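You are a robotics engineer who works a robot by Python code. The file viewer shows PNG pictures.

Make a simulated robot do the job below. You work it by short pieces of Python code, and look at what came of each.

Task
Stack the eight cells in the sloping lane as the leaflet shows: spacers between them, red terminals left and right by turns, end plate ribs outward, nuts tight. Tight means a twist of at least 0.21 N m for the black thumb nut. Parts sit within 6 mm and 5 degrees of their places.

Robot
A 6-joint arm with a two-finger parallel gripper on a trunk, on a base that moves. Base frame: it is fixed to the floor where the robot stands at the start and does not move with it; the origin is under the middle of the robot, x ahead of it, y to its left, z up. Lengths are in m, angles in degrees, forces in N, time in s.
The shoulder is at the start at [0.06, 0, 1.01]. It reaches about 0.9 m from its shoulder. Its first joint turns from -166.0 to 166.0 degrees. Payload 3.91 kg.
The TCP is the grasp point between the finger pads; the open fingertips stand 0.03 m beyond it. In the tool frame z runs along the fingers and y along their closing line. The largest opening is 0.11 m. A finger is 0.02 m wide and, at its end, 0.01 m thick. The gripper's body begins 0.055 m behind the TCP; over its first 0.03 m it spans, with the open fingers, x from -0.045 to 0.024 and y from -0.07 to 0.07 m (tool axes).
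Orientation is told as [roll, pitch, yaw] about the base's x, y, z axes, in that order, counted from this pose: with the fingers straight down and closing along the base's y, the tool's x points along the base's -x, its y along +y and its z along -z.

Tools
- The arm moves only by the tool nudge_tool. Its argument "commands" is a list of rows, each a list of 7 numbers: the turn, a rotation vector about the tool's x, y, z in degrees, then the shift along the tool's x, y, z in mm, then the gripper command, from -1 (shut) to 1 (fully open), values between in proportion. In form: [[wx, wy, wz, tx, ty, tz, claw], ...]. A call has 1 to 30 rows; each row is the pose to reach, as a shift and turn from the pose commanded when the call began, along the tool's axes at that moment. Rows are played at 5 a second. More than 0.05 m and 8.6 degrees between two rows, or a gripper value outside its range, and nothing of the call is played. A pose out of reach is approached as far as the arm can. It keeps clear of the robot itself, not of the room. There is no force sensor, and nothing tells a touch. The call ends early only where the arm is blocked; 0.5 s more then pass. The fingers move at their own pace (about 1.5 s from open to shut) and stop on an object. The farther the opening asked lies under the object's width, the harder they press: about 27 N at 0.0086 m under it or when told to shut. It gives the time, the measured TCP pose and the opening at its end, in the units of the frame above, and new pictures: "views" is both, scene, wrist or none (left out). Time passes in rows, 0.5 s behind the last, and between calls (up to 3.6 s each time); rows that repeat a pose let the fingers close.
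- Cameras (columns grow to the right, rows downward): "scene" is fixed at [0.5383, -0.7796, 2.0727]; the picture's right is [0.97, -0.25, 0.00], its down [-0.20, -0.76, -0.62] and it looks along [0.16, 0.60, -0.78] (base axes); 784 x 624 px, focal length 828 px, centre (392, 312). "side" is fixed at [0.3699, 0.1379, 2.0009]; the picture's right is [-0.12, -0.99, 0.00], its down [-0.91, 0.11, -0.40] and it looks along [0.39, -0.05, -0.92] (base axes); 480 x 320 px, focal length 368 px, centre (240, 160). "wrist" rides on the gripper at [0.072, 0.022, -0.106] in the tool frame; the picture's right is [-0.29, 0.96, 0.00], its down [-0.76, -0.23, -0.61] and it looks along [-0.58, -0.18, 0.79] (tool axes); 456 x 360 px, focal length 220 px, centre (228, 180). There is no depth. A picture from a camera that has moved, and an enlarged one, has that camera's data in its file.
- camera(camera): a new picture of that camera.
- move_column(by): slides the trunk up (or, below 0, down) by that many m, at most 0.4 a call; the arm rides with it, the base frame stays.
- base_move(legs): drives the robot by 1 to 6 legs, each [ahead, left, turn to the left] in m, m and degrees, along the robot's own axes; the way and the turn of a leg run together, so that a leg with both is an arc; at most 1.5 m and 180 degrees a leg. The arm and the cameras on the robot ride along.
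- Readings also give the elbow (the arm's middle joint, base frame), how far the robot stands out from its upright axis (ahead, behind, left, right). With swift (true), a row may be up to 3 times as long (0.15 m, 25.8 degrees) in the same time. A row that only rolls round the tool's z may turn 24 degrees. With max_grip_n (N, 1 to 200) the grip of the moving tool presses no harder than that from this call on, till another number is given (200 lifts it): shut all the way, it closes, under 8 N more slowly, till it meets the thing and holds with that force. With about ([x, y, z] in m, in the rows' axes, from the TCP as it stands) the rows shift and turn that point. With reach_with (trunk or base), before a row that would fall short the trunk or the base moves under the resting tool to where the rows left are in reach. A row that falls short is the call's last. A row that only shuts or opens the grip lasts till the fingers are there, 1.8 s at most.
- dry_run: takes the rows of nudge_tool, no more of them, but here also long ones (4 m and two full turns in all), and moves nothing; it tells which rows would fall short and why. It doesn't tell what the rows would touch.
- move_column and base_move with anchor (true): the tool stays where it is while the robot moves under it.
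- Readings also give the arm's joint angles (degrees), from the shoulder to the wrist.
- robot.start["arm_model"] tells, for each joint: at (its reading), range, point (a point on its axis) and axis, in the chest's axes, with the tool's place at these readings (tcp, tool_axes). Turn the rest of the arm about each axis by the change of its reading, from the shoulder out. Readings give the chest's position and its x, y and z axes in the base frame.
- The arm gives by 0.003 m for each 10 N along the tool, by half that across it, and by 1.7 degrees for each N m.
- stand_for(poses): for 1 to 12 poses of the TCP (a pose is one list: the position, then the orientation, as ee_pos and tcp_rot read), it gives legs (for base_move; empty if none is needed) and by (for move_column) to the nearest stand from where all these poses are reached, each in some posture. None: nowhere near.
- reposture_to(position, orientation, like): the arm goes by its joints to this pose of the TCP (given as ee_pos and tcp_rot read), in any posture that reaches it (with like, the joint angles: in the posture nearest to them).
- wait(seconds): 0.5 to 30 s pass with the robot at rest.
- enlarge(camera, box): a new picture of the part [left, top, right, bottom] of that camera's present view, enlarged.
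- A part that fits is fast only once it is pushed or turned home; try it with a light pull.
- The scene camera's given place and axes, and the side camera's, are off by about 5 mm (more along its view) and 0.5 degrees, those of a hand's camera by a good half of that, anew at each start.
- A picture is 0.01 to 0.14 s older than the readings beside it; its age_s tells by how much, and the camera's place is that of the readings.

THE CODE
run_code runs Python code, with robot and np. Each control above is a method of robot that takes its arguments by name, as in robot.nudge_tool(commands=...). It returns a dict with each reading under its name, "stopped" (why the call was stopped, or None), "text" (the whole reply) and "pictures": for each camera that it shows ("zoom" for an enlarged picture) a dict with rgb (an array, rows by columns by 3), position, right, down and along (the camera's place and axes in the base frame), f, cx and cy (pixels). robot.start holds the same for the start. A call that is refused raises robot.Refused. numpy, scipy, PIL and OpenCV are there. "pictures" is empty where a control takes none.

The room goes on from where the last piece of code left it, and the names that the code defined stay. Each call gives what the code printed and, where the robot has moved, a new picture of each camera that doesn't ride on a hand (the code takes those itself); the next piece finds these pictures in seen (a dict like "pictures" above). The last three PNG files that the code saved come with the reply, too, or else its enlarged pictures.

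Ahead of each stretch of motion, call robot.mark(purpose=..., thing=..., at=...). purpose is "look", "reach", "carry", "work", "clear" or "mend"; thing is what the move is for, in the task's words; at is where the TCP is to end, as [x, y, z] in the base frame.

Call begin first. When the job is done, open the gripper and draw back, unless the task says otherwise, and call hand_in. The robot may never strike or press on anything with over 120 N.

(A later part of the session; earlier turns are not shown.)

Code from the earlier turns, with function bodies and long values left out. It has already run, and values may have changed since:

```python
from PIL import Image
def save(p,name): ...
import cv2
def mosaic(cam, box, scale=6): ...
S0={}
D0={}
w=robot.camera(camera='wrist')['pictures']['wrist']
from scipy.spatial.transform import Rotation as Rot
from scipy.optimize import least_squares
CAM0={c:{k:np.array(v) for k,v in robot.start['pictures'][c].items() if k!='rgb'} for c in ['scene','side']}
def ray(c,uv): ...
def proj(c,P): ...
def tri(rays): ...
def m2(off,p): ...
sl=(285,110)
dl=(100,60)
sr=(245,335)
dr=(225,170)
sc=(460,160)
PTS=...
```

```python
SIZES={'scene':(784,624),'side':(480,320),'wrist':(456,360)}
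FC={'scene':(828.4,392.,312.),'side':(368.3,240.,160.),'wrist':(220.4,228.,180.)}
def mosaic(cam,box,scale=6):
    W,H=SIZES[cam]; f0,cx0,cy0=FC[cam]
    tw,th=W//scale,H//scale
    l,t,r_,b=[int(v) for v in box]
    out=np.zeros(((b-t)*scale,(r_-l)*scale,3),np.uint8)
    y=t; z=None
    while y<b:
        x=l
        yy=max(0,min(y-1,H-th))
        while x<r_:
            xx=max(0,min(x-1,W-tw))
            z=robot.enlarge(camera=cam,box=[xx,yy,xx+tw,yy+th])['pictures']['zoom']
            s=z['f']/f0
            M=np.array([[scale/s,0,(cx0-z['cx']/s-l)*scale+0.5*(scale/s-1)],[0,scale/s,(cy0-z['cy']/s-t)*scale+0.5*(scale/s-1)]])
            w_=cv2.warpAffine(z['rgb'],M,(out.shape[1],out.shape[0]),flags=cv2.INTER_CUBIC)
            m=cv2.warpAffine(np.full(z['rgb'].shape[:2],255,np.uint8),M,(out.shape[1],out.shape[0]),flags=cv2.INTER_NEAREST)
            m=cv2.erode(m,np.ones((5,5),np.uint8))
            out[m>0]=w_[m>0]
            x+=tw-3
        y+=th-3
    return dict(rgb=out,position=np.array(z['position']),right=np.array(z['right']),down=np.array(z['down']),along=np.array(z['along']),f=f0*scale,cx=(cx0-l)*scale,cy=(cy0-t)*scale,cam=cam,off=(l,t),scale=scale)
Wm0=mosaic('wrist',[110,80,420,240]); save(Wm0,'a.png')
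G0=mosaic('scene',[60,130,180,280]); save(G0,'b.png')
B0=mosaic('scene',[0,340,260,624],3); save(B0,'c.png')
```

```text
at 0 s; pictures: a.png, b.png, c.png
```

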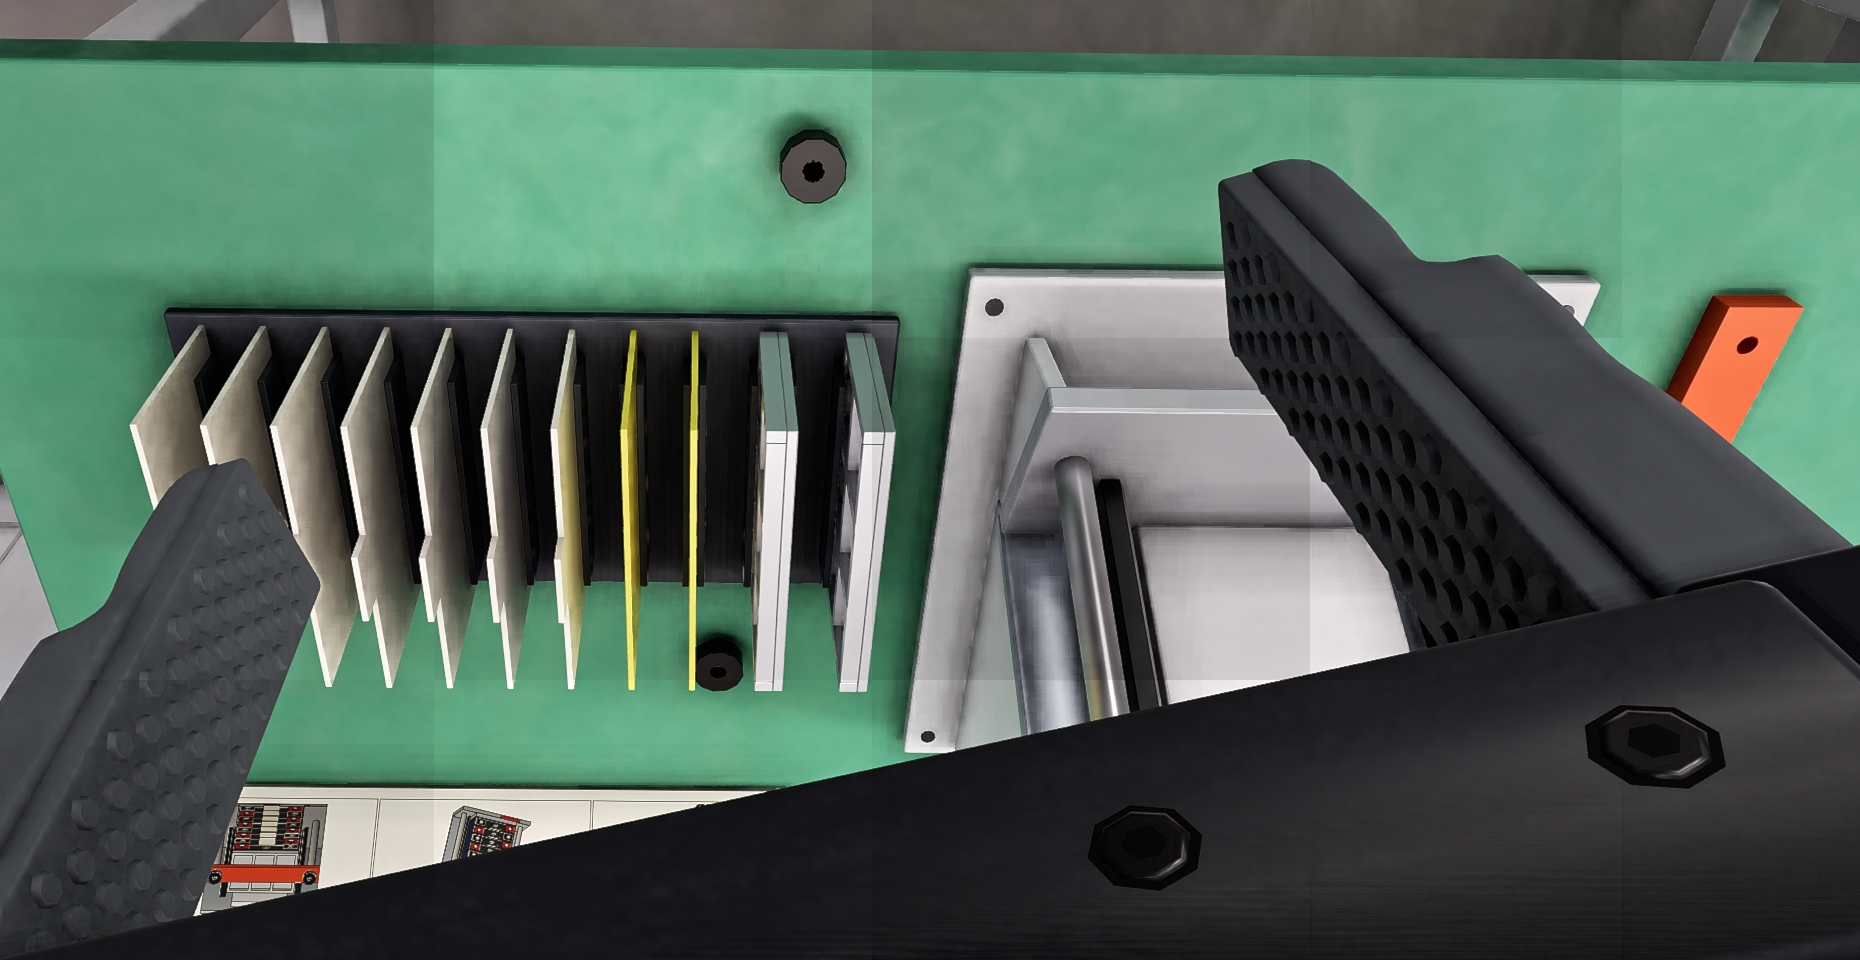

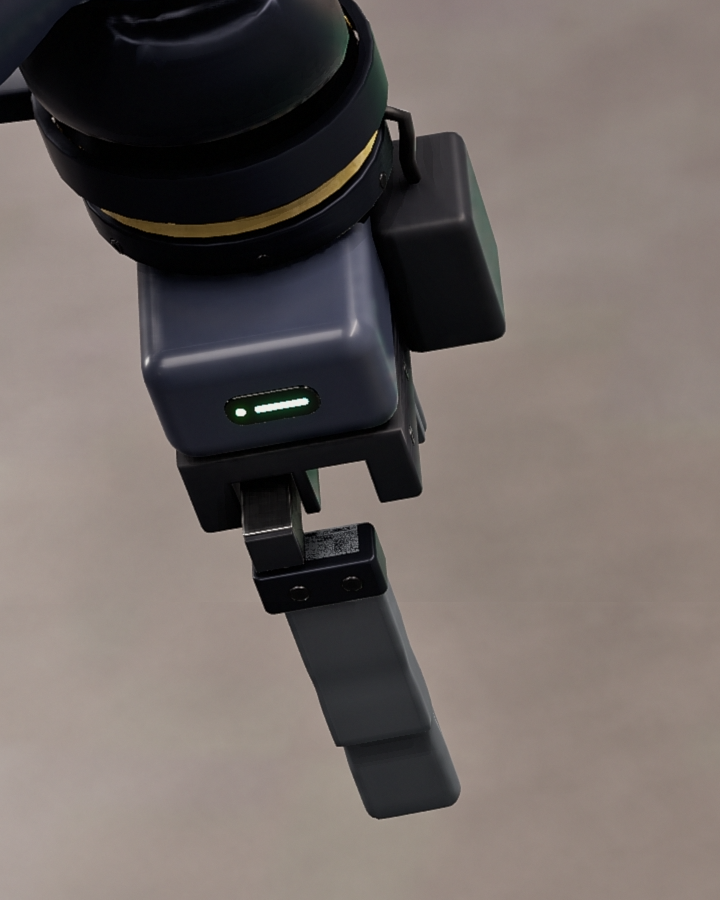

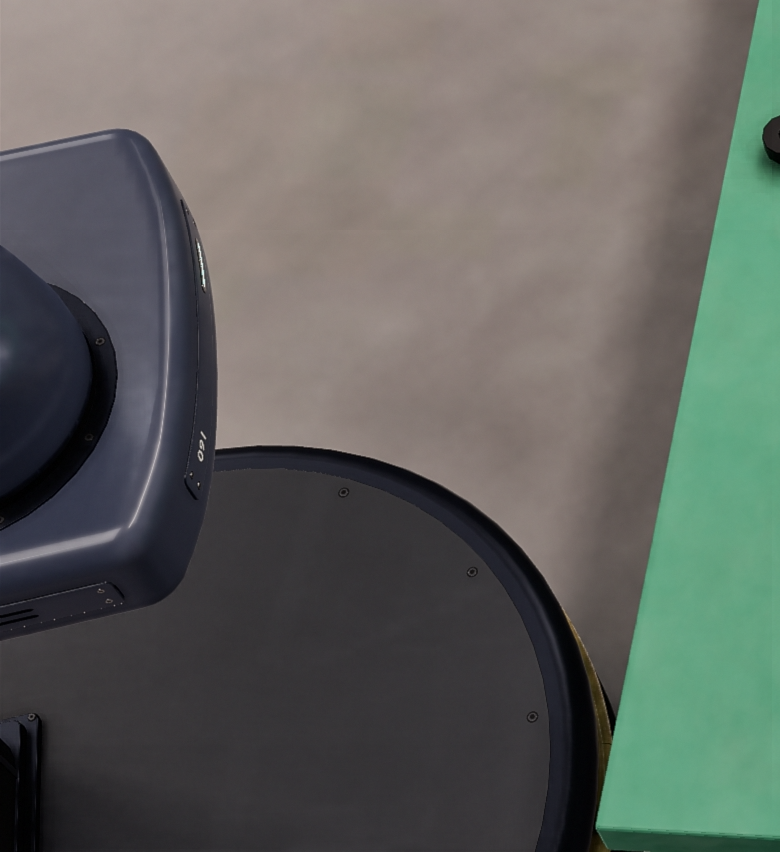

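```python
WP={'nutA':(813,171),'nutB':(717,671),'boltFR':(994,307),'boltBR':(927,736),'barhole':(1747,344),'barc1':(1803,307),'barc2':(1730,305),
'e1a':(894,432),'e1b':(866,691),'e2a':(797,431),'e2b':(782,690),'y1a':(694,430),'y1b':(692,689),'y2a':(624,430),'y2b':(631,688),'s7a':(134,426),'s7bot':(202,326),'s1b':(570,688),'baseFR':(970,274),'baseBR':(905,751),'footR':(1050,410)}
def orth(c):
    M=np.stack([c['right'],c['down'],c['along']],1)
    U,_,Vt=np.linalg.svd(M); return U@Vt
def adj(c,d):
    R=Rot.from_rotvec(d[3:6]).as_matrix()@orth(c)
    o=dict(c); o['position']=np.array(c['position'])+d[:3]; o['right'],o['down'],o['along']=R.T
    return o
names=list(PTS)
P0=np.array([tri([ray(CAM0['scene'],a),ray(CAM0['side'],b)])[0] for a,b in PTS.values()])
idx={k:i for i,k in enumerate(names)}
def Rtool(rpy): return Rot.from_euler('xyz',rpy,degrees=True).as_matrix()@np.diag([-1.,1,-1])
ee0=np.array([0.3844,0.1004,1.2563]); R0=Rtool([0,0,-0.05])
ft={'+':[([0.01,0.055,0.03],(1220,182)),([-0.01,0.055,0.03],(1232,350))],'-':[([0.01,-0.055,0.03],(243,459)),([-0.01,-0.055,0.03],(320,585))]}
for s in ft:
    for p,uv in ft[s]:
        print(p,proj(Wm0,np.array(robot.start['ee_pos'])+R0@p),uv)
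for p in ([0.01,0.055,0.03],[-0.01,0.055,0.03],[0.01,-0.065,0.03],[-0.01,-0.065,0.03]):
    print(p,proj(G0,ee0+R0@p))
def res(x):
    cs=adj(CAM0['scene'],x[:6]);cd=adj(CAM0['side'],x[6:12]);cw=adj(Wm0,x[12:18])
    P=x[18:].reshape(-1,3); r=[]
    for k,(a,b) in PTS.items():
        r+=list((proj(cs,P[idx[k]])-a)/0.3)+list((proj(cd,P[idx[k]])-b)/0.3)
    for k,uv in WP.items(): r+=list((proj(cw,P[idx[k]])-np.array(uv)-.5)/1.8)
    r+=list(x[0:3]/0.005)+list(x[3:6]/np.radians(.35))+list(x[6:9]/0.005)+list(x[9:12]/np.radians(.35))+list(x[12:15]/0.003)+list(x[15:18]/np.radians(.2))
    for grp in (['e1a','e1b','e2a','e2b','y1a','y1b','y2a','y2b','s7a','s7b','s1b'],[k for k in names if k[0]=='c'],['nutA','nutB'],['boltFR','boltBR'],['Ltip','Rtip'],['backL','backR'],['footL','footR']):
        z=np.array([P[idx[k],2] for k in grp]); r+=list((z-z.mean())/0.0005)
    return np.array(r)
sol=least_squares(res,np.r_[np.zeros(18),P0.ravel()],loss='soft_l1')
x=sol.x; print(x[:18].reshape(3,6)*[1000,1000,1000,57.3,57.3,57.3], np.sqrt(np.mean(sol.fun**2)))
P=x[18:].reshape(-1,3)
d=P[idx['Ltip']]-P[idx['Rtip']]; print('lane yaw',np.degrees(np.arctan2(-d[0],d[1])),np.linalg.norm(d))
d=P[idx['e1a']]-P[idx['s7a']]; print('rack yaw',np.degrees(np.arctan2(-d[0],d[1])))
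d=P[idx['cL4-']]-P[idx['cR4+']]; print('tray yaw',np.degrees(np.arctan2(-d[0],d[1])))
Rt=Rot.from_euler('z',-17.7,degrees=True).as_matrix()
for k in names: print(k,P[idx[k]],Rt.T@P[idx[k]])
```

```text
[0.01, 0.055, 0.03] [1182.3917  182.3462] (1220, 182)
[-0.01, 0.055, 0.03] [1196.5598  348.6681] (1232, 350)
[0.01, -0.055, 0.03] [241.5839 445.2371] (243, 459)
[-0.01, -0.055, 0.03] [318.774  574.5227] (320, 585)
[0.01, 0.055, 0.03] [349.9559 466.0853]
[-0.01, 0.055, 0.03] [434.2353 451.2985]
[0.01, -0.065, 0.03] [379.0416 827.4612]
[-0.01, -0.065, 0.03] [468.6139 810.7257]
[[ 3.6079  2.6248 -0.7765  0.0077 -0.0428  0.1527]
 [-1.2245 -1.7827  4.1371 -0.0354 -0.0061  0.0328]
 [-0.6391 -0.2328 -0.9105  0.0001  0.0003 -0.2034]] 0.3384923018603996
lane yaw -17.741639207510705 0.21008070685209893
rack yaw -17.660127754971885
tray yaw -16.364081859210447
Ltip [0.8522 0.3522 1.1102] [0.7048 0.5946 1.1102]
Lsh [0.8421 0.3565 1.0837] [0.6938 0.5957 1.0837]
Rtip [0.7882 0.1521 1.1102] [0.7046 0.3845 1.1102]
Rsh [0.778  0.1558 1.0838] [0.6938 0.385  1.0838]
footL [0.7047 0.4195 0.8526] [0.5438 0.6139 0.8526]
footR [0.629  0.1827 0.8526] [0.5437 0.3653 0.8526]
backL [0.9287 0.3479 1.12  ] [0.779  0.6138 1.12  ]
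backR [0.8534 0.1117 1.1199] [0.779  0.3658 1.1199]
whiteL [0.8903 0.2919 1.1067] [0.7594 0.5487 1.1067]
whiteR [0.854  0.1785 1.1058] [0.7593 0.4297 1.1058]
baseFR [0.5969 0.1665 0.771 ] [0.5181 0.3401 0.771 ]
baseBR [0.892  0.0727 0.7721] [0.8277 0.3405 0.7721]
boltBR [0.8818 0.0887 0.7738] [0.813  0.3526 0.7738]
boltFR [0.6142 0.1745 0.7738] [0.5321 0.3529 0.7738]
barhole [0.741  0.5222 0.7744] [0.5472 0.7227 0.7744]
barc1 [0.7271 0.5442 0.7747] [0.5273 0.7395 0.7747]
barc2 [0.7168 0.5109 0.7734] [0.5275 0.7046 0.7734]
nutA [0.523  0.1078 0.78  ] [0.4655 0.2617 0.78  ]
nutB [ 0.7898 -0.0167  0.78  ] [0.7575 0.2243 0.78  ]
e1a [0.6123 0.1152 0.8652] [0.5482 0.2959 0.8652]
e1b [0.7535 0.0707 0.8653] [0.6963 0.2964 0.8653]
e2a [0.5997 0.0756 0.8651] [0.5483 0.2543 0.8651]
e2b [0.7408 0.0307 0.8652] [0.6964 0.2544 0.8652]
y1a [0.586  0.033  0.8652] [0.5483 0.2096 0.8652]
y1b [ 0.7274 -0.012   0.8652] [0.6966 0.2097 0.8652]
y2a [0.577  0.0045 0.8652] [0.5483 0.1797 0.8652]
y2b [ 0.718  -0.0407  0.8652] [0.6964 0.1795 0.8652]
s7a [ 0.5131 -0.1963  0.8652] [ 0.5485 -0.031   0.8652]
s7b [ 0.6542 -0.241   0.8652] [ 0.6964 -0.0307  0.8652]
s7ta [ 0.5662 -0.2134  0.8839] [ 0.6042 -0.0311  0.8839]
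s7tb [ 0.6009 -0.2238  0.8827] [ 0.6404 -0.0305  0.8827]
s7bot [ 0.513  -0.197   0.7674] [ 0.5486 -0.0317  0.7674]
s1b [ 0.7088 -0.0694  0.8653] [0.6963 0.1494 0.8653]
cL4- [1.2482 0.4103 0.8689] [1.0644 0.7703 0.8689]
cL4+ [1.2179 0.3066 0.8689] [1.067  0.6624 0.8689]
cL3- [1.1925 0.4266 0.869 ] [1.0063 0.769  0.869 ]
cL3+ [1.1622 0.3231 0.869 ] [1.0089 0.6611 0.869 ]
cL2- [1.1367 0.443  0.8689] [0.9482 0.7676 0.8689]
cL2+ [1.106  0.3391 0.869 ] [0.9506 0.6594 0.869 ]
cL1- [1.0809 0.4594 0.869 ] [0.8901 0.7663 0.869 ]
cR4- [1.2004 0.2469 0.8689] [1.0685 0.6001 0.8689]
cR4+ [1.1697 0.1427 0.8689] [1.0709 0.4915 0.8689]
cR3- [1.1444 0.2632 0.8689] [1.0102 0.5987 0.8689]
cR3+ [1.1138 0.1589 0.869 ] [1.0128 0.49   0.869 ]
cR2- [1.0887 0.2796 0.8689] [0.9522 0.5974 0.8689]
cR2+ [1.058  0.1754 0.869 ] [0.9546 0.4888 0.869 ]
at 0 s; pictures: none, as the robot has not moved
```

```python
DX={'scene':x[:6].copy(),'side':x[6:12].copy()}
CS=adj(CAM0['scene'],DX['scene']);CD=adj(CAM0['side'],DX['side']);CW=adj(Wm0,x[12:18])
def hit(c,uv,n,d):
    o,r=ray(c,uv); t=(d-o@n)/(r@n); return o+t*r
Xt,Yt,Zt=Rt.T
def hs(uv,off,n,d,c=None): return Rt.T@hit(c or CS,m2(off,uv),n,d)
print('L rod base',hs((331,750),sl,Yt,0.595),'R rod base',hs((267,1237),sl,Yt,0.385))
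print('foot back right top',hs((438,1341),sl,Yt,0.3655),'foot front right bottom',hs((121,1270),sl,Yt,0.3655))
print('back plate right bottom rear',hs((447,1370),sl,Yt,0.3655),' top rear',hs((948,679),sl,Yt,0.3655))
def t2(a,b):
    p,e=tri([ray(CS,m2(sl,a)),ray(CD,m2(dl,b))]); return Rt.T@p,round(e[0]*2000,1)
print('Lguide top front outer',t2((681,258),(283,510)))
print('Lguide top front inner',t2((678,277),(299,514)))
print('Lguide top chamfer end',t2((709,298),(320,491)))
print('Lguide bottom front inner',t2((351,816),(341,884)))
print('Lguide bottom chamfer end',t2((375,837),(356,870)))
print('Rguide top back outer',t2((814,733),(679,503)))
print('Rguide top back inner',t2((815,703),(651,500)))
print('Rguide top chamfer end',t2((681,656),(636,548)))
im=np.clip(S0['lane'].astype(float)/255,0,1)**0.45*255
Image.fromarray(im.astype(np.uint8)[200:900,300:900]).resize((1200,1400),Image.BICUBIC).save('a.png')
im=np.clip(D0['lane'].astype(float)/255,0,1)**0.45*255
Image.fromarray(im.astype(np.uint8)[400:1000,200:750]).resize((1375,1500),Image.BICUBIC).save('b.png')
```

```text
L rod base [0.5832 0.595  0.8389] R rod base [0.5824 0.385  0.8367]
foot back right top [0.6374 0.3655 0.812 ] foot front right bottom [0.5389 0.3655 0.8417]
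back plate right bottom rear [0.6398 0.3655 0.7967]  top rear [0.7839 0.3655 1.1178]
Lguide top front outer (array([0.7019, 0.5781, 1.0768]), np.float64(0.4))
Lguide top front inner (array([0.7015, 0.5704, 1.0761]), np.float64(0.2))
Lguide top chamfer end (array([0.7127, 0.5626, 1.0768]), np.float64(3.7))
Lguide bottom front inner (array([0.5918, 0.5716, 0.8316]), np.float64(0.0))
Lguide bottom chamfer end (array([0.6011, 0.566 , 0.8283]), np.float64(1.7))
Rguide top back outer (array([0.7482, 0.4008, 1.058 ]), np.float64(0.7))
Rguide top back inner (array([0.7482, 0.4146, 1.056 ]), np.float64(0.6))
Rguide top chamfer end (array([0.7114, 0.4113, 1.0774]), np.float64(2.6))
at 0 s; pictures: a.png, b.png
```

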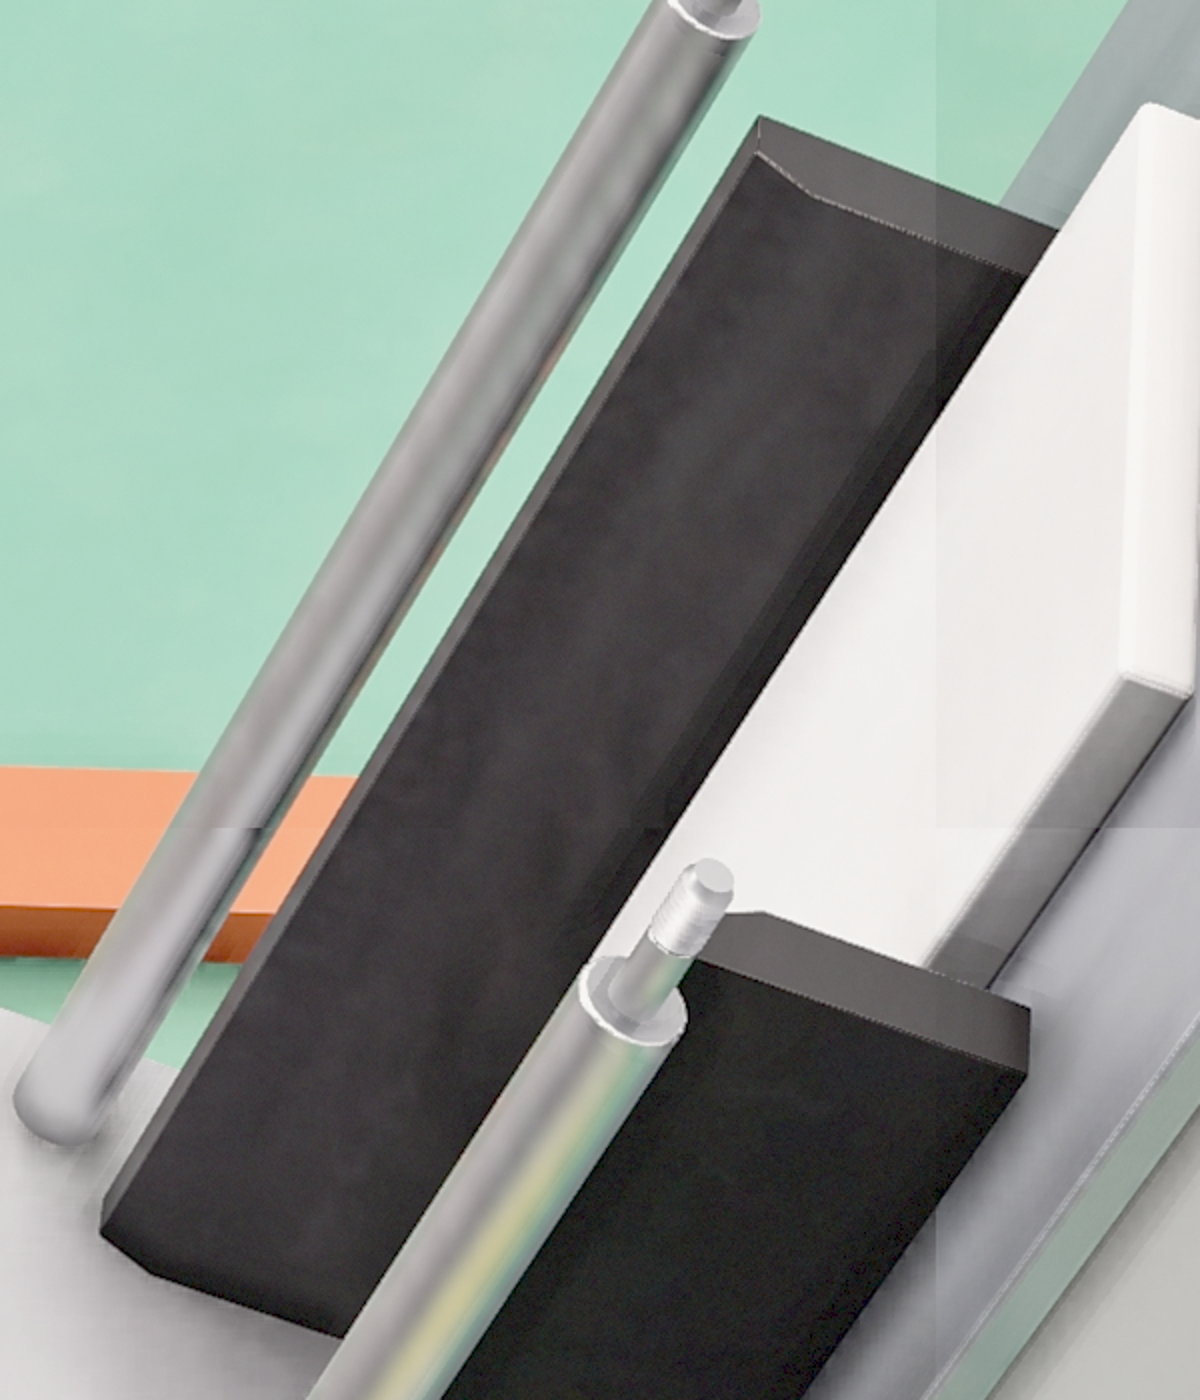

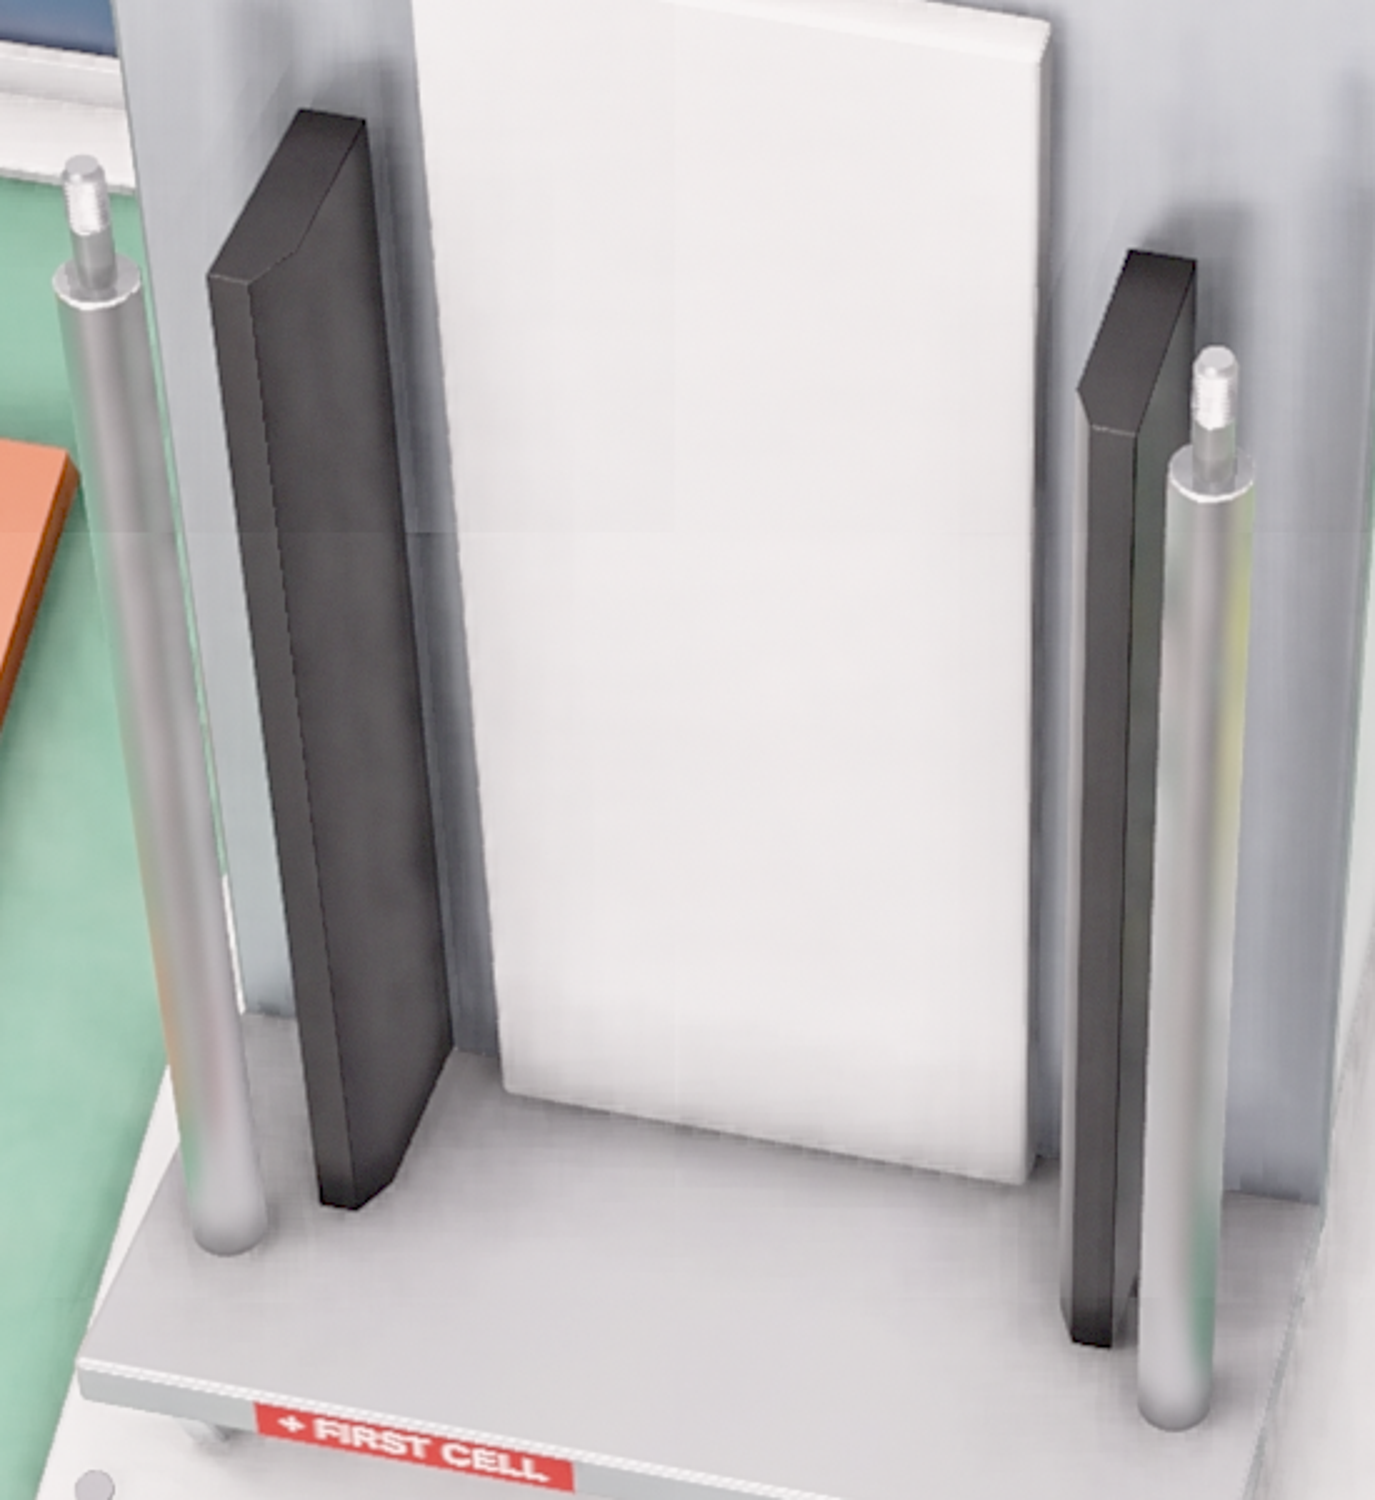

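```python
Z=np.array([0,0,1.])
def hb(uv,n,d): return hit(adj(B0,DX['scene']),(uv[0]+.5,uv[1]+.5),np.array(n,float),d)
for nm,uv,zz in [('plat front-left',(125,130),0.844),('plat front mid',(168,300),0.844),('plat front-right',(125,535),0.844),('plat right side',(0,560),0.844),('plat left side',(0,153),.844),('flange front',(116,365),0.844)]:
    print(nm,hb(uv,Z,zz))
for yy in (-0.11,-0.12,-0.13,-0.14): print('plat lower right', hb((165,600),[0,1,0],yy), hb((0,638),[0,1,0],yy))
for zz in (0.2,0.25,0.3,0.35):
    print(zz,'base rim',[hb(uv,Z,zz)[:2] for uv in [(250,446),(400,464),(520,548),(585,690),(590,820)]],'col',hb((40,715),Z,zz)[:2])
for uv in [(301,99),(201,618),(630,620),(582,120)]:
    print('table',Rt.T@hit(CS,uv,Z,0.76))
for uv in [(584,303),(613,551),(481,611),(478,387)]:
    pass
lf={'TL':((584,303),(265.5,79)),'TR':((613,551),(398.5,98.5)),'BR':((481,611),(370,174)),'BL':((478,387),(254.5,155))}
for k,(a,b) in lf.items():
    p,e=tri([ray(CS,a),ray(CD,b)]); print('leaflet',k,Rt.T@p,e[0])
# finger profile in the tool frame
Cw_t=dict(position=np.array([0.072,0.022,-0.106]),f=Wm0['f'],cx=Wm0['cx'],cy=Wm0['cy'])
Rr=Rtool(robot.start['tcp_rot'])
for k in ('right','down','along'): Cw_t[k]=Rr.T@Wm0[k]
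print(Cw_t, Rr.T@(Wm0['position']-robot.start['ee_pos']))
for uv in [(1220,182),(1253,170),(1295,159),(1335,172),(1420,260),(1500,255),(1610,352),(1850,540),(1590,610),(1650,590)]:
    print(uv,hit(Cw_t,uv,np.array([1.,0,0]),0.01))
for uv in [(243,459),(215,463),(180,478),(105,605),(45,637),(0,700)]:
    print(uv,hit(Cw_t,uv,np.array([1.,0,0]),0.01))
s=robot.camera(camera='side')['pictures']['side']
Image.fromarray(s['rgb']).resize((1440,960),Image.BICUBIC).save('a.png')
wf=mosaic('wrist',[0,0,456,360],3); save(wf,'b.png')
```

```text
plat front-left [0.1471 0.1637 0.844 ]
plat front mid [0.1708 0.0398 0.844 ]
plat front-right [ 0.1477 -0.0994  0.844 ]
plat right side [ 0.0846 -0.0974  0.844 ]
plat left side [0.0763 0.1655 0.844 ]
flange front [0.1427 0.0051 0.844 ]
plat lower right [ 0.1492 -0.11    0.7829] [ 0.0634 -0.11    0.7833]
plat lower right [ 0.1551 -0.12    0.8022] [ 0.0706 -0.12    0.8027]
plat lower right [ 0.161  -0.13    0.8215] [ 0.0778 -0.13    0.822 ]
plat lower right [ 0.1669 -0.14    0.8409] [ 0.0849 -0.14    0.8413]
0.2 base rim [array([0.0402, 0.3107]), array([0.1585, 0.2634]), array([0.2467, 0.1652]), array([0.2843, 0.0354]), array([ 0.2771, -0.0652])] col [-0.1216  0.1206]
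0.25 base rim [array([0.0536, 0.2817]), array([0.1687, 0.2356]), array([0.2545, 0.14  ]), array([0.2912, 0.0137]), array([ 0.2842, -0.0842])] col [-0.1039  0.0966]
0.3 base rim [array([0.067 , 0.2526]), array([0.179 , 0.2079]), array([0.2624, 0.1149]), array([ 0.2981, -0.008 ]), array([ 0.2913, -0.1033])] col [-0.0861  0.0726]
0.35 base rim [array([0.0804, 0.2236]), array([0.1892, 0.1801]), array([0.2703, 0.0897]), array([ 0.3049, -0.0297]), array([ 0.2983, -0.1223])] col [-0.0684  0.0486]
table [0.4286 1.1381 0.76  ]
table [ 0.4319 -0.1632  0.76  ]
table [ 1.1011 -0.1296  0.76  ]
table [1.1333 1.0938 0.76  ]
leaflet TL [1.0197 0.2903 1.0239] 0.0007682260534172633
leaflet TR [ 1.021  -0.1299  1.0258] 0.0019814071647355734
leaflet BR [ 0.8683 -0.1311  0.7678] 7.17219325717507e-05
leaflet BL [0.8685 0.2906 0.7612] 0.0001972204542633849
{'position': array([ 0.072,  0.022, -0.106]), 'f': 1322.4, 'cx': 708.0, 'cy': 600.0, 'right': array([-0.2883,  0.9576, -0.0002]), 'down': array([-0.7602, -0.229 , -0.608 ]), 'along': array([-0.5821, -0.1752,  0.7939])} [ 0.0717  0.0217 -0.1065]
(1220, 182) [0.01   0.0586 0.0288]
(1253, 170) [0.01   0.0622 0.0295]
(1295, 159) [0.01   0.0663 0.0293]
(1335, 172) [0.01   0.0683 0.0239]
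(1420, 260) [0.01   0.0677 0.0027]
(1500, 255) [0.01   0.073  0.0001]
(1610, 352) [ 0.01    0.0728 -0.0175]
(1850, 540) [ 0.01    0.0735 -0.0421]
(1590, 610) [ 0.01    0.0587 -0.0433]
(1650, 590) [ 0.01    0.0623 -0.0427]
(243, 459) [ 0.01   -0.0536  0.0272]
(215, 463) [ 0.01   -0.0576  0.0282]
(180, 478) [ 0.01   -0.0618  0.0268]
(105, 605) [ 0.01   -0.0618  0.0022]
(45, 637) [ 0.01   -0.0674 -0.001 ]
(0, 700) [ 0.01   -0.0681 -0.0104]
at 0 s; pictures: a.png, b.png
```

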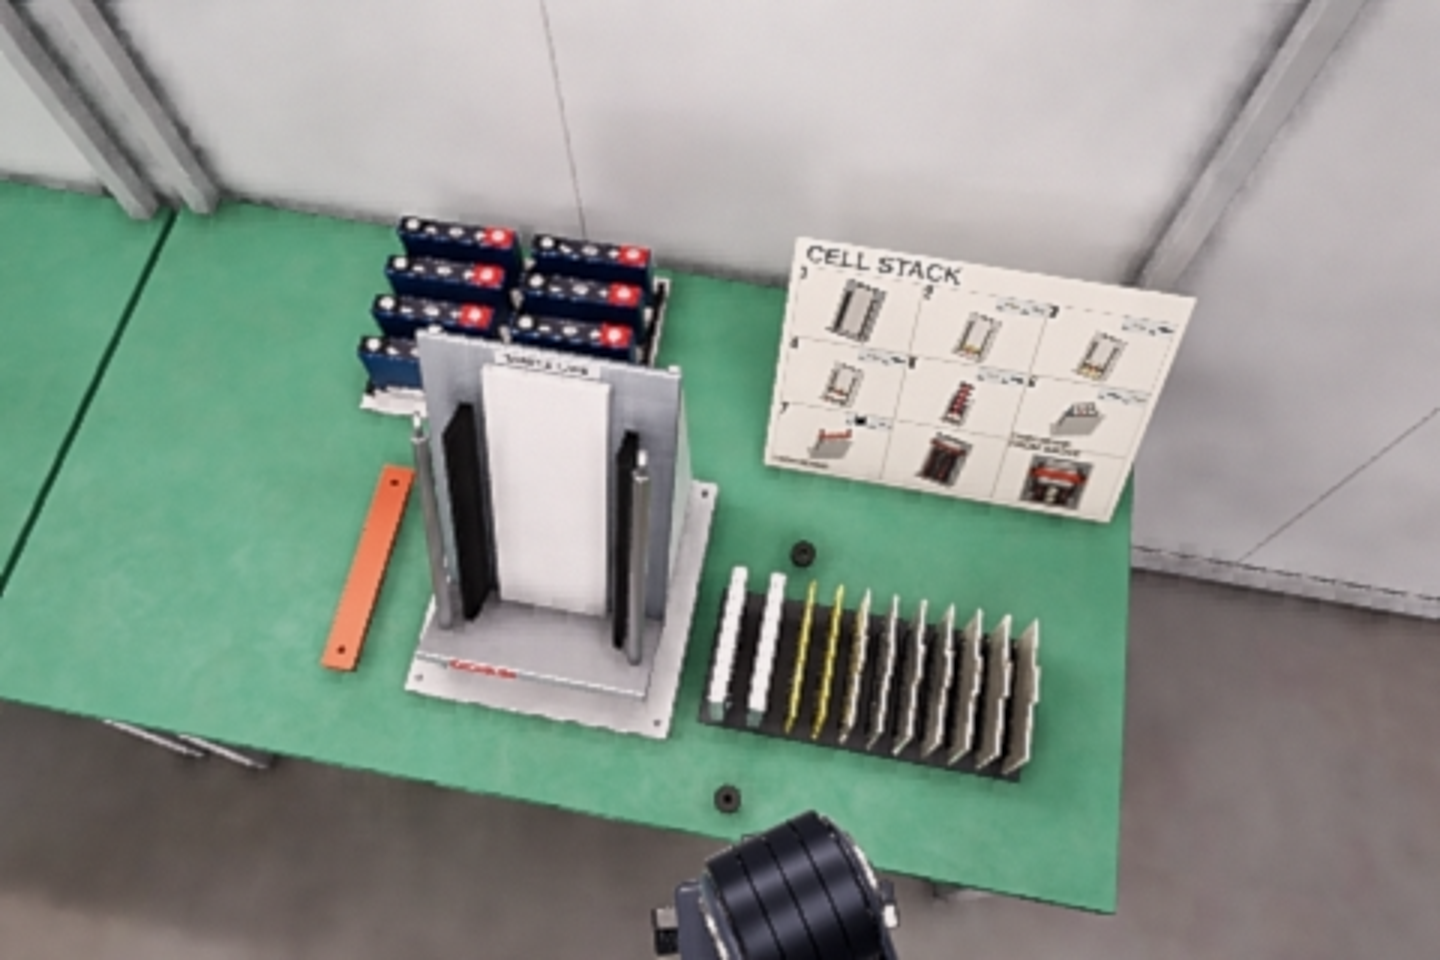

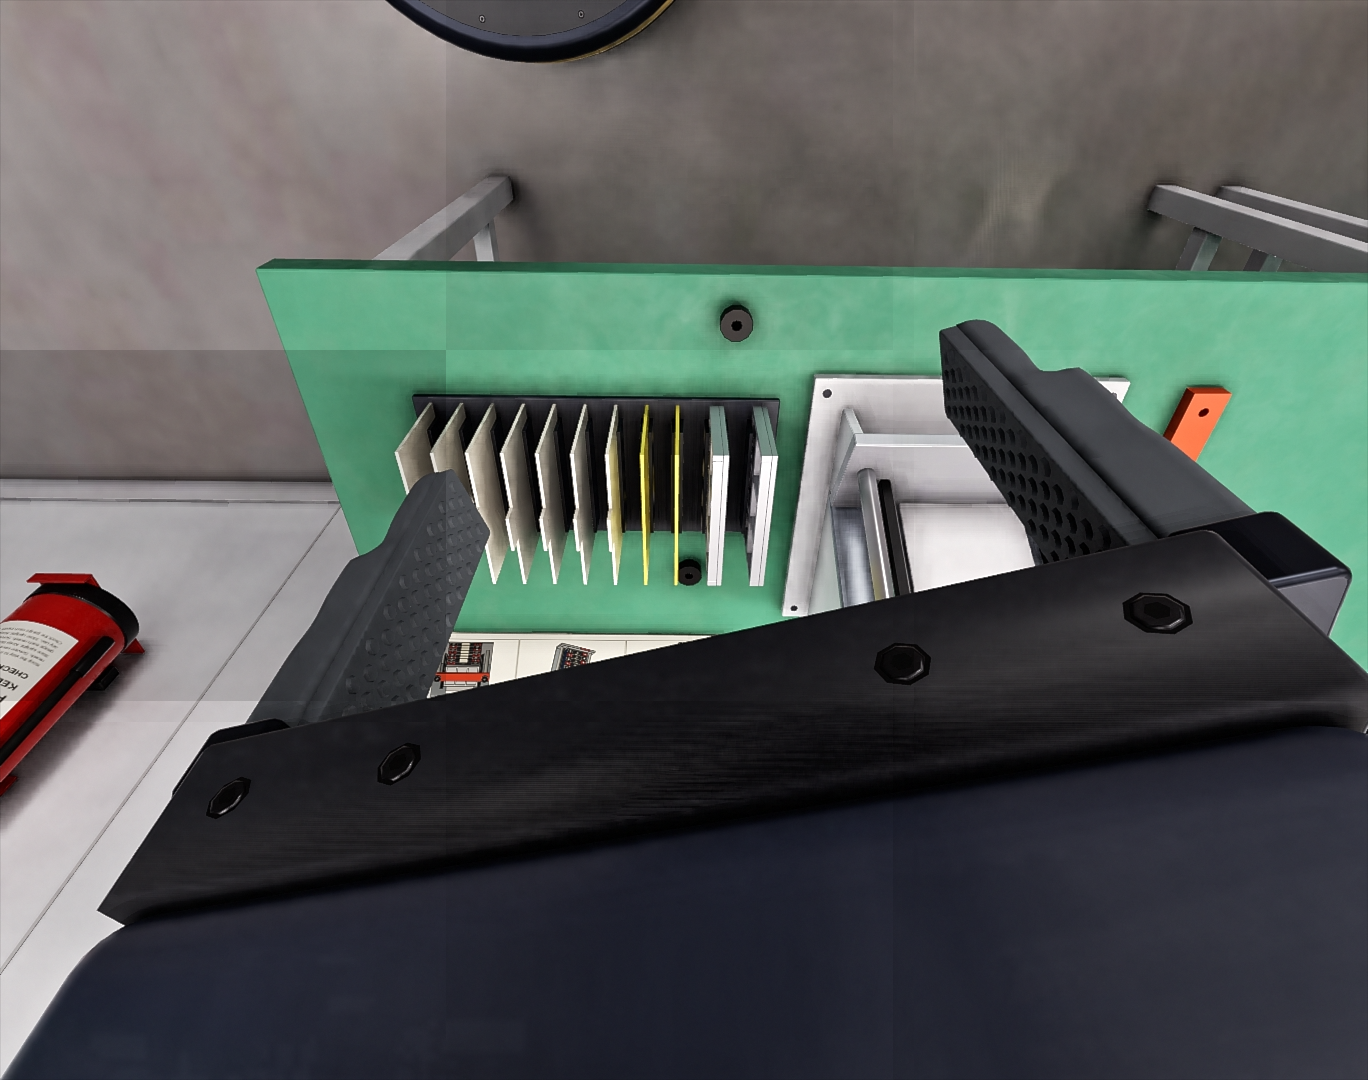

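```python
import time
for uv in [(1155,200),(510,190)]:
    print('leg',Rt.T@hit(wf,uv,Z,0.0))
AM=robot.start['arm_model']
JI=[0,1,3,4,5,6]
Q0=np.array(AM['at'])[JI]; RNG=np.array(AM['range'])[JI]
# clean planar model at zero angles (chest frame)
L1a,L1o,L2a,L2o,L3=0.364,0.030,0.336,0.030,0.205
def Ry(a): c,s=np.cos(a),np.sin(a); return np.array([[c,0,s],[0,1,0],[-s,0,c]])
def Rz(a): c,s=np.cos(a),np.sin(a); return np.array([[c,-s,0],[s,c,0],[0,0,1]])
def Rx(a): c,s=np.cos(a),np.sin(a); return np.array([[1,0,0],[0,c,-s],[0,s,c]])
def fk(q,stand):
    # stand=(x,y,heading deg,chest z) in the frame in which the poses are given
    q=np.radians(q); Rb=Rz(np.radians(stand[2])); S=np.array([stand[0],stand[1],stand[3]])+Rb@[0.06,0,0]
    R1=Rb@Rz(-q[0])@Ry(q[1]); E=S+R1@[-L1o,0,L1a]
    R2=R1@Ry(q[2]); Wc=E+R2@[L2o,0,L2a]
    R3=R2@Rz(q[3])@Ry(q[4])@Rz(q[5])
    return dict(S=S,E=E,W=Wc,R=R3,p=Wc+R3@[0,0,L3],R1=R1,R2=R2)
f=fk(Q0,(0,0,0,1.0096)); print(f['p'],f['R'],f['E'])
def ik(p,R,stand):
    Rb=Rz(np.radians(stand[2])); S=np.array([stand[0],stand[1],stand[3]])+Rb@[0.06,0,0]
    Wc=Rb.T@(p-R@[0,0,L3]-S); q1=-np.arctan2(Wc[1],Wc[0]); r=np.hypot(Wc[0],Wc[1]); D=np.hypot(r,Wc[2])
    a=np.hypot(L1a,L1o);b=np.hypot(L2a,L2o); da=np.arctan2(-L1o,L1a); db=np.arctan2(L2o,L2a)
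    c=(D*D-a*a-b*b)/(2*a*b)
    if abs(c)>1: return []
    e=np.arccos(c); q3=e+da-db
    q2=np.arctan2(r,Wc[2])-np.arctan2(b*np.sin(e),a+b*np.cos(e))-da
    R2=Rb@Rz(-q1)@Ry(q2+q3); M=R2.T@R; out=[]
    q5=np.arccos(np.clip(M[2,2],-1,1))
    q4=np.arctan2(M[1,2],M[0,2]); q6=np.arctan2(M[2,1],-M[2,0])
    wrap=lambda a:(a+np.pi)%(2*np.pi)-np.pi
    out.append(np.degrees([q1,q2,q3,q4,q5,q6])); out.append(np.degrees([q1,q2,q3,wrap(q4+np.pi),-q5,wrap(q6+np.pi)]))
    return out
print(ik(f['p'],f['R'],(0,0,0,1.0096)))
# lane frame, in bench axes
TH=np.radians(24.15); U=np.array([np.sin(TH),0,np.cos(TH)]); N=np.array([-np.cos(TH),0,np.sin(TH)]); V=np.array([0,1.,0])
OL=1.0004*U-0.2400*N+0.4897*V
def lane(u,v,n): return OL+u*U+v*V+n*N
def tolane(p): d=np.asarray(p)-OL; return np.array([d@U,d@V,d@N])
print(OL)
def Rlane(alpha=0,up=1):
    a=np.radians(alpha); z=-N*np.cos(a)-U*np.sin(a); y=(U*np.cos(a)-N*np.sin(a))*up
    return np.stack([np.cross(y,z),y,z],1)
def Rdown(yaw): return Rtool([0,0,yaw])
for st in [(0.0,0.35,0,1.13),(0.05,0.30,0,1.13),(0.05,0.49,0,1.13),(0.1,0.25,0,1.13),(0.1,0.70,0,1.13)]:
    print('stand',st)
    for nm,p,R in [('e1',[0.622,0.29,0.873],Rdown(0)),('s7',[0.622,-0.03,0.897],Rdown(0)),('low',lane(0.02,0,0.106),Rlane(8)),('mid',lane(0.15,0,0.106),Rlane(8)),('top',lane(0.28,0,0.106),Rlane(8)),('lowpre',lane(0.05,0,0.19),Rlane(8)),('toppre',lane(0.30,0,0.19),Rlane(8))]:
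        print('  ',nm,[np.round(s) for s in ik(np.array(p),R,st)])
```

```text
leg [0.4933 1.094  0.    ]
leg [ 0.4942 -0.1051  0.    ]
[0.3846 0.1002 1.2563] [[-1. -0.  0.]
 [ 0.  1.  0.]
 [-0.  0. -1.]] [0.0731 0.0041 1.3746]
[array([-17.15,   6.87,  63.13,   0.  , 110.  ,  17.15]), array([ -17.15,    6.87,   63.13, -180.  , -110.  , -162.85])]
[0.6283 0.4897 0.8147]
stand (0.0, 0.35, 0, 1.13)
   e1 [array([ 6., 65., 62.,  0., 52., -6.]), array([   6.,   65.,   62., -180.,  -52.,  174.])]
   s7 [array([ 34.,  83.,  20.,   0.,  77., -34.]), array([  34.,   83.,   20., -180.,  -77.,  146.])]
   low [array([ -25.,   63.,  107., -152.,   49.,  -95.]), array([-25.,  63., 107.,  28., -49.,  85.])]
   mid [array([ -21.,   45.,  104., -143.,   30., -112.]), array([-21.,  45., 104.,  37., -30.,  68.])]
   top [array([ -19.,   35.,   92., -100.,   16., -159.]), array([-19.,  35.,  92.,  80., -16.,  21.])]
   lowpre [array([ -30.,   51.,  121., -147.,   51.,  -95.]), array([-30.,  51., 121.,  33., -51.,  85.])]
   toppre [array([ -22.,   21.,  101.,  -85.,   19., -174.]), array([-22.,  21., 101.,  95., -19.,   6.])]
stand (0.05, 0.3, 0, 1.13)
   e1 [array([ 1., 60., 76.,  0., 44., -1.]), array([   1.,   60.,   76., -180.,  -44.,  179.])]
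   s7 [array([ 33.,  69.,  50.,   0.,  61., -33.]), array([  33.,   69.,   50., -180.,  -61.,  147.])]
   low [array([ -37.,   63.,  111., -141.,   53.,  -95.]), array([-37.,  63., 111.,  39., -53.,  85.])]
   mid [array([ -32.,   44.,  108., -131.,   36., -115.]), array([-32.,  44., 108.,  49., -36.,  65.])]
   top [array([ -28.,   32.,   97.,  -98.,   23., -156.]), array([-28.,  32.,  97.,  82., -23.,  24.])]
   lowpre [array([ -45.,   51.,  123., -132.,   53.,  -96.]), array([-45.,  51., 123.,  48., -53.,  84.])]
   toppre [array([ -33.,   18.,  105.,  -83.,   28., -169.]), array([-33.,  18., 105.,  97., -28.,  11.])]
stand (0.05, 0.49, 0, 1.13)
   e1 [array([ 21.,  64.,  67.,   0.,  50., -21.]), array([  21.,   64.,   67., -180.,  -50.,  159.])]
   s7 []
   low [array([  0.,  64., 121., 180.,  62., -90.]), array([  0.,  64., 121.,  -0., -62.,  90.])]
   mid [array([  0.,  40., 118., 180.,  36., -90.]), array([  0.,  40., 118.,  -0., -36.,  90.])]
   top [array([  0.,  26., 106., 180.,  10., -90.]), array([  0.,  26., 106.,  -0., -10.,  90.])]
   lowpre [array([  0.,  53., 136., 180.,  66., -90.]), array([  0.,  53., 136.,  -0., -66.,  90.])]
   toppre [array([  0.,  10., 115., 179.,   3., -89.]), array([  0.,  10., 115.,  -1.,  -3.,  91.])]
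stand (0.1, 0.25, 0, 1.13)
   e1 [array([-5., 55., 87.,  0., 38.,  5.]), array([  -5.,   55.,   87., -180.,  -38., -175.])]
   s7 [array([ 31.,  60.,  70.,   0.,  51., -31.]), array([  31.,   60.,   70., -180.,  -51.,  149.])]
   low [array([ -49.,   63.,  111., -127.,   54.,  -96.]), array([-49.,  63., 111.,  53., -54.,  84.])]
   mid [array([ -43.,   43.,  110., -118.,   41., -118.]), array([-43.,  43., 110.,  62., -41.,  62.])]
   top [array([ -37.,   30.,  100.,  -92.,   31., -155.]), array([-37.,  30., 100.,  88., -31.,  25.])]
   lowpre [array([ -59.,   51.,  122., -116.,   54.,  -98.]), array([-59.,  51., 122.,  64., -54.,  82.])]
   toppre [array([ -44.,   17.,  106.,  -80.,   37., -165.]), array([-44.,  17., 106., 100., -37.,  15.])]
stand (0.1, 0.7, 0, 1.13)
   e1 [array([ 42.,  73.,  46.,   0.,  61., -42.]), array([  42.,   73.,   46., -180.,  -61.,  138.])]
   s7 []
   low [array([ 46.,  63., 115., 133.,  56., -88.]), array([ 46.,  63., 115., -47., -56.,  92.])]
   mid [array([ 39.,  42., 113., 125.,  41., -66.]), array([ 39.,  42., 113., -55., -41., 114.])]
   top [array([ 34.,  28., 103.,  97.,  28., -28.]), array([ 34.,  28., 103., -83., -28., 152.])]
   lowpre [array([ 56.,  51., 126., 122.,  56., -86.]), array([ 56.,  51., 126., -58., -56.,  94.])]
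   toppre [array([ 41.,  14., 110.,  82.,  34., -15.]), array([ 41.,  14., 110., -98., -34., 165.])]
at 0 s; pictures: none, as the robot has not moved
```

```python
Lg=mosaic('wrist',[365,45,456,105]); im=(np.clip(Lg['rgb']/255.,0,1)**0.7*255).astype(np.uint8)
Image.fromarray(im).resize((im.shape[1]*2,im.shape[0]*2),Image.BICUBIC).save('a.png')
Ls=mosaic('side',[15,220,115,275]); im=(np.clip(Ls['rgb']/255.,0,1)**0.7*255).astype(np.uint8)
Image.fromarray(im).resize((im.shape[1]*2,im.shape[0]*2),Image.BICUBIC).save('b.png')
G1=mosaic('scene',[0,40,180,280],4); im=(np.clip(G1['rgb']/255.,0,1)**0.7*255).astype(np.uint8); Image.fromarray(im).save('c.png')
```

```text
at 0 s; pictures: a.png, b.png, c.png
```

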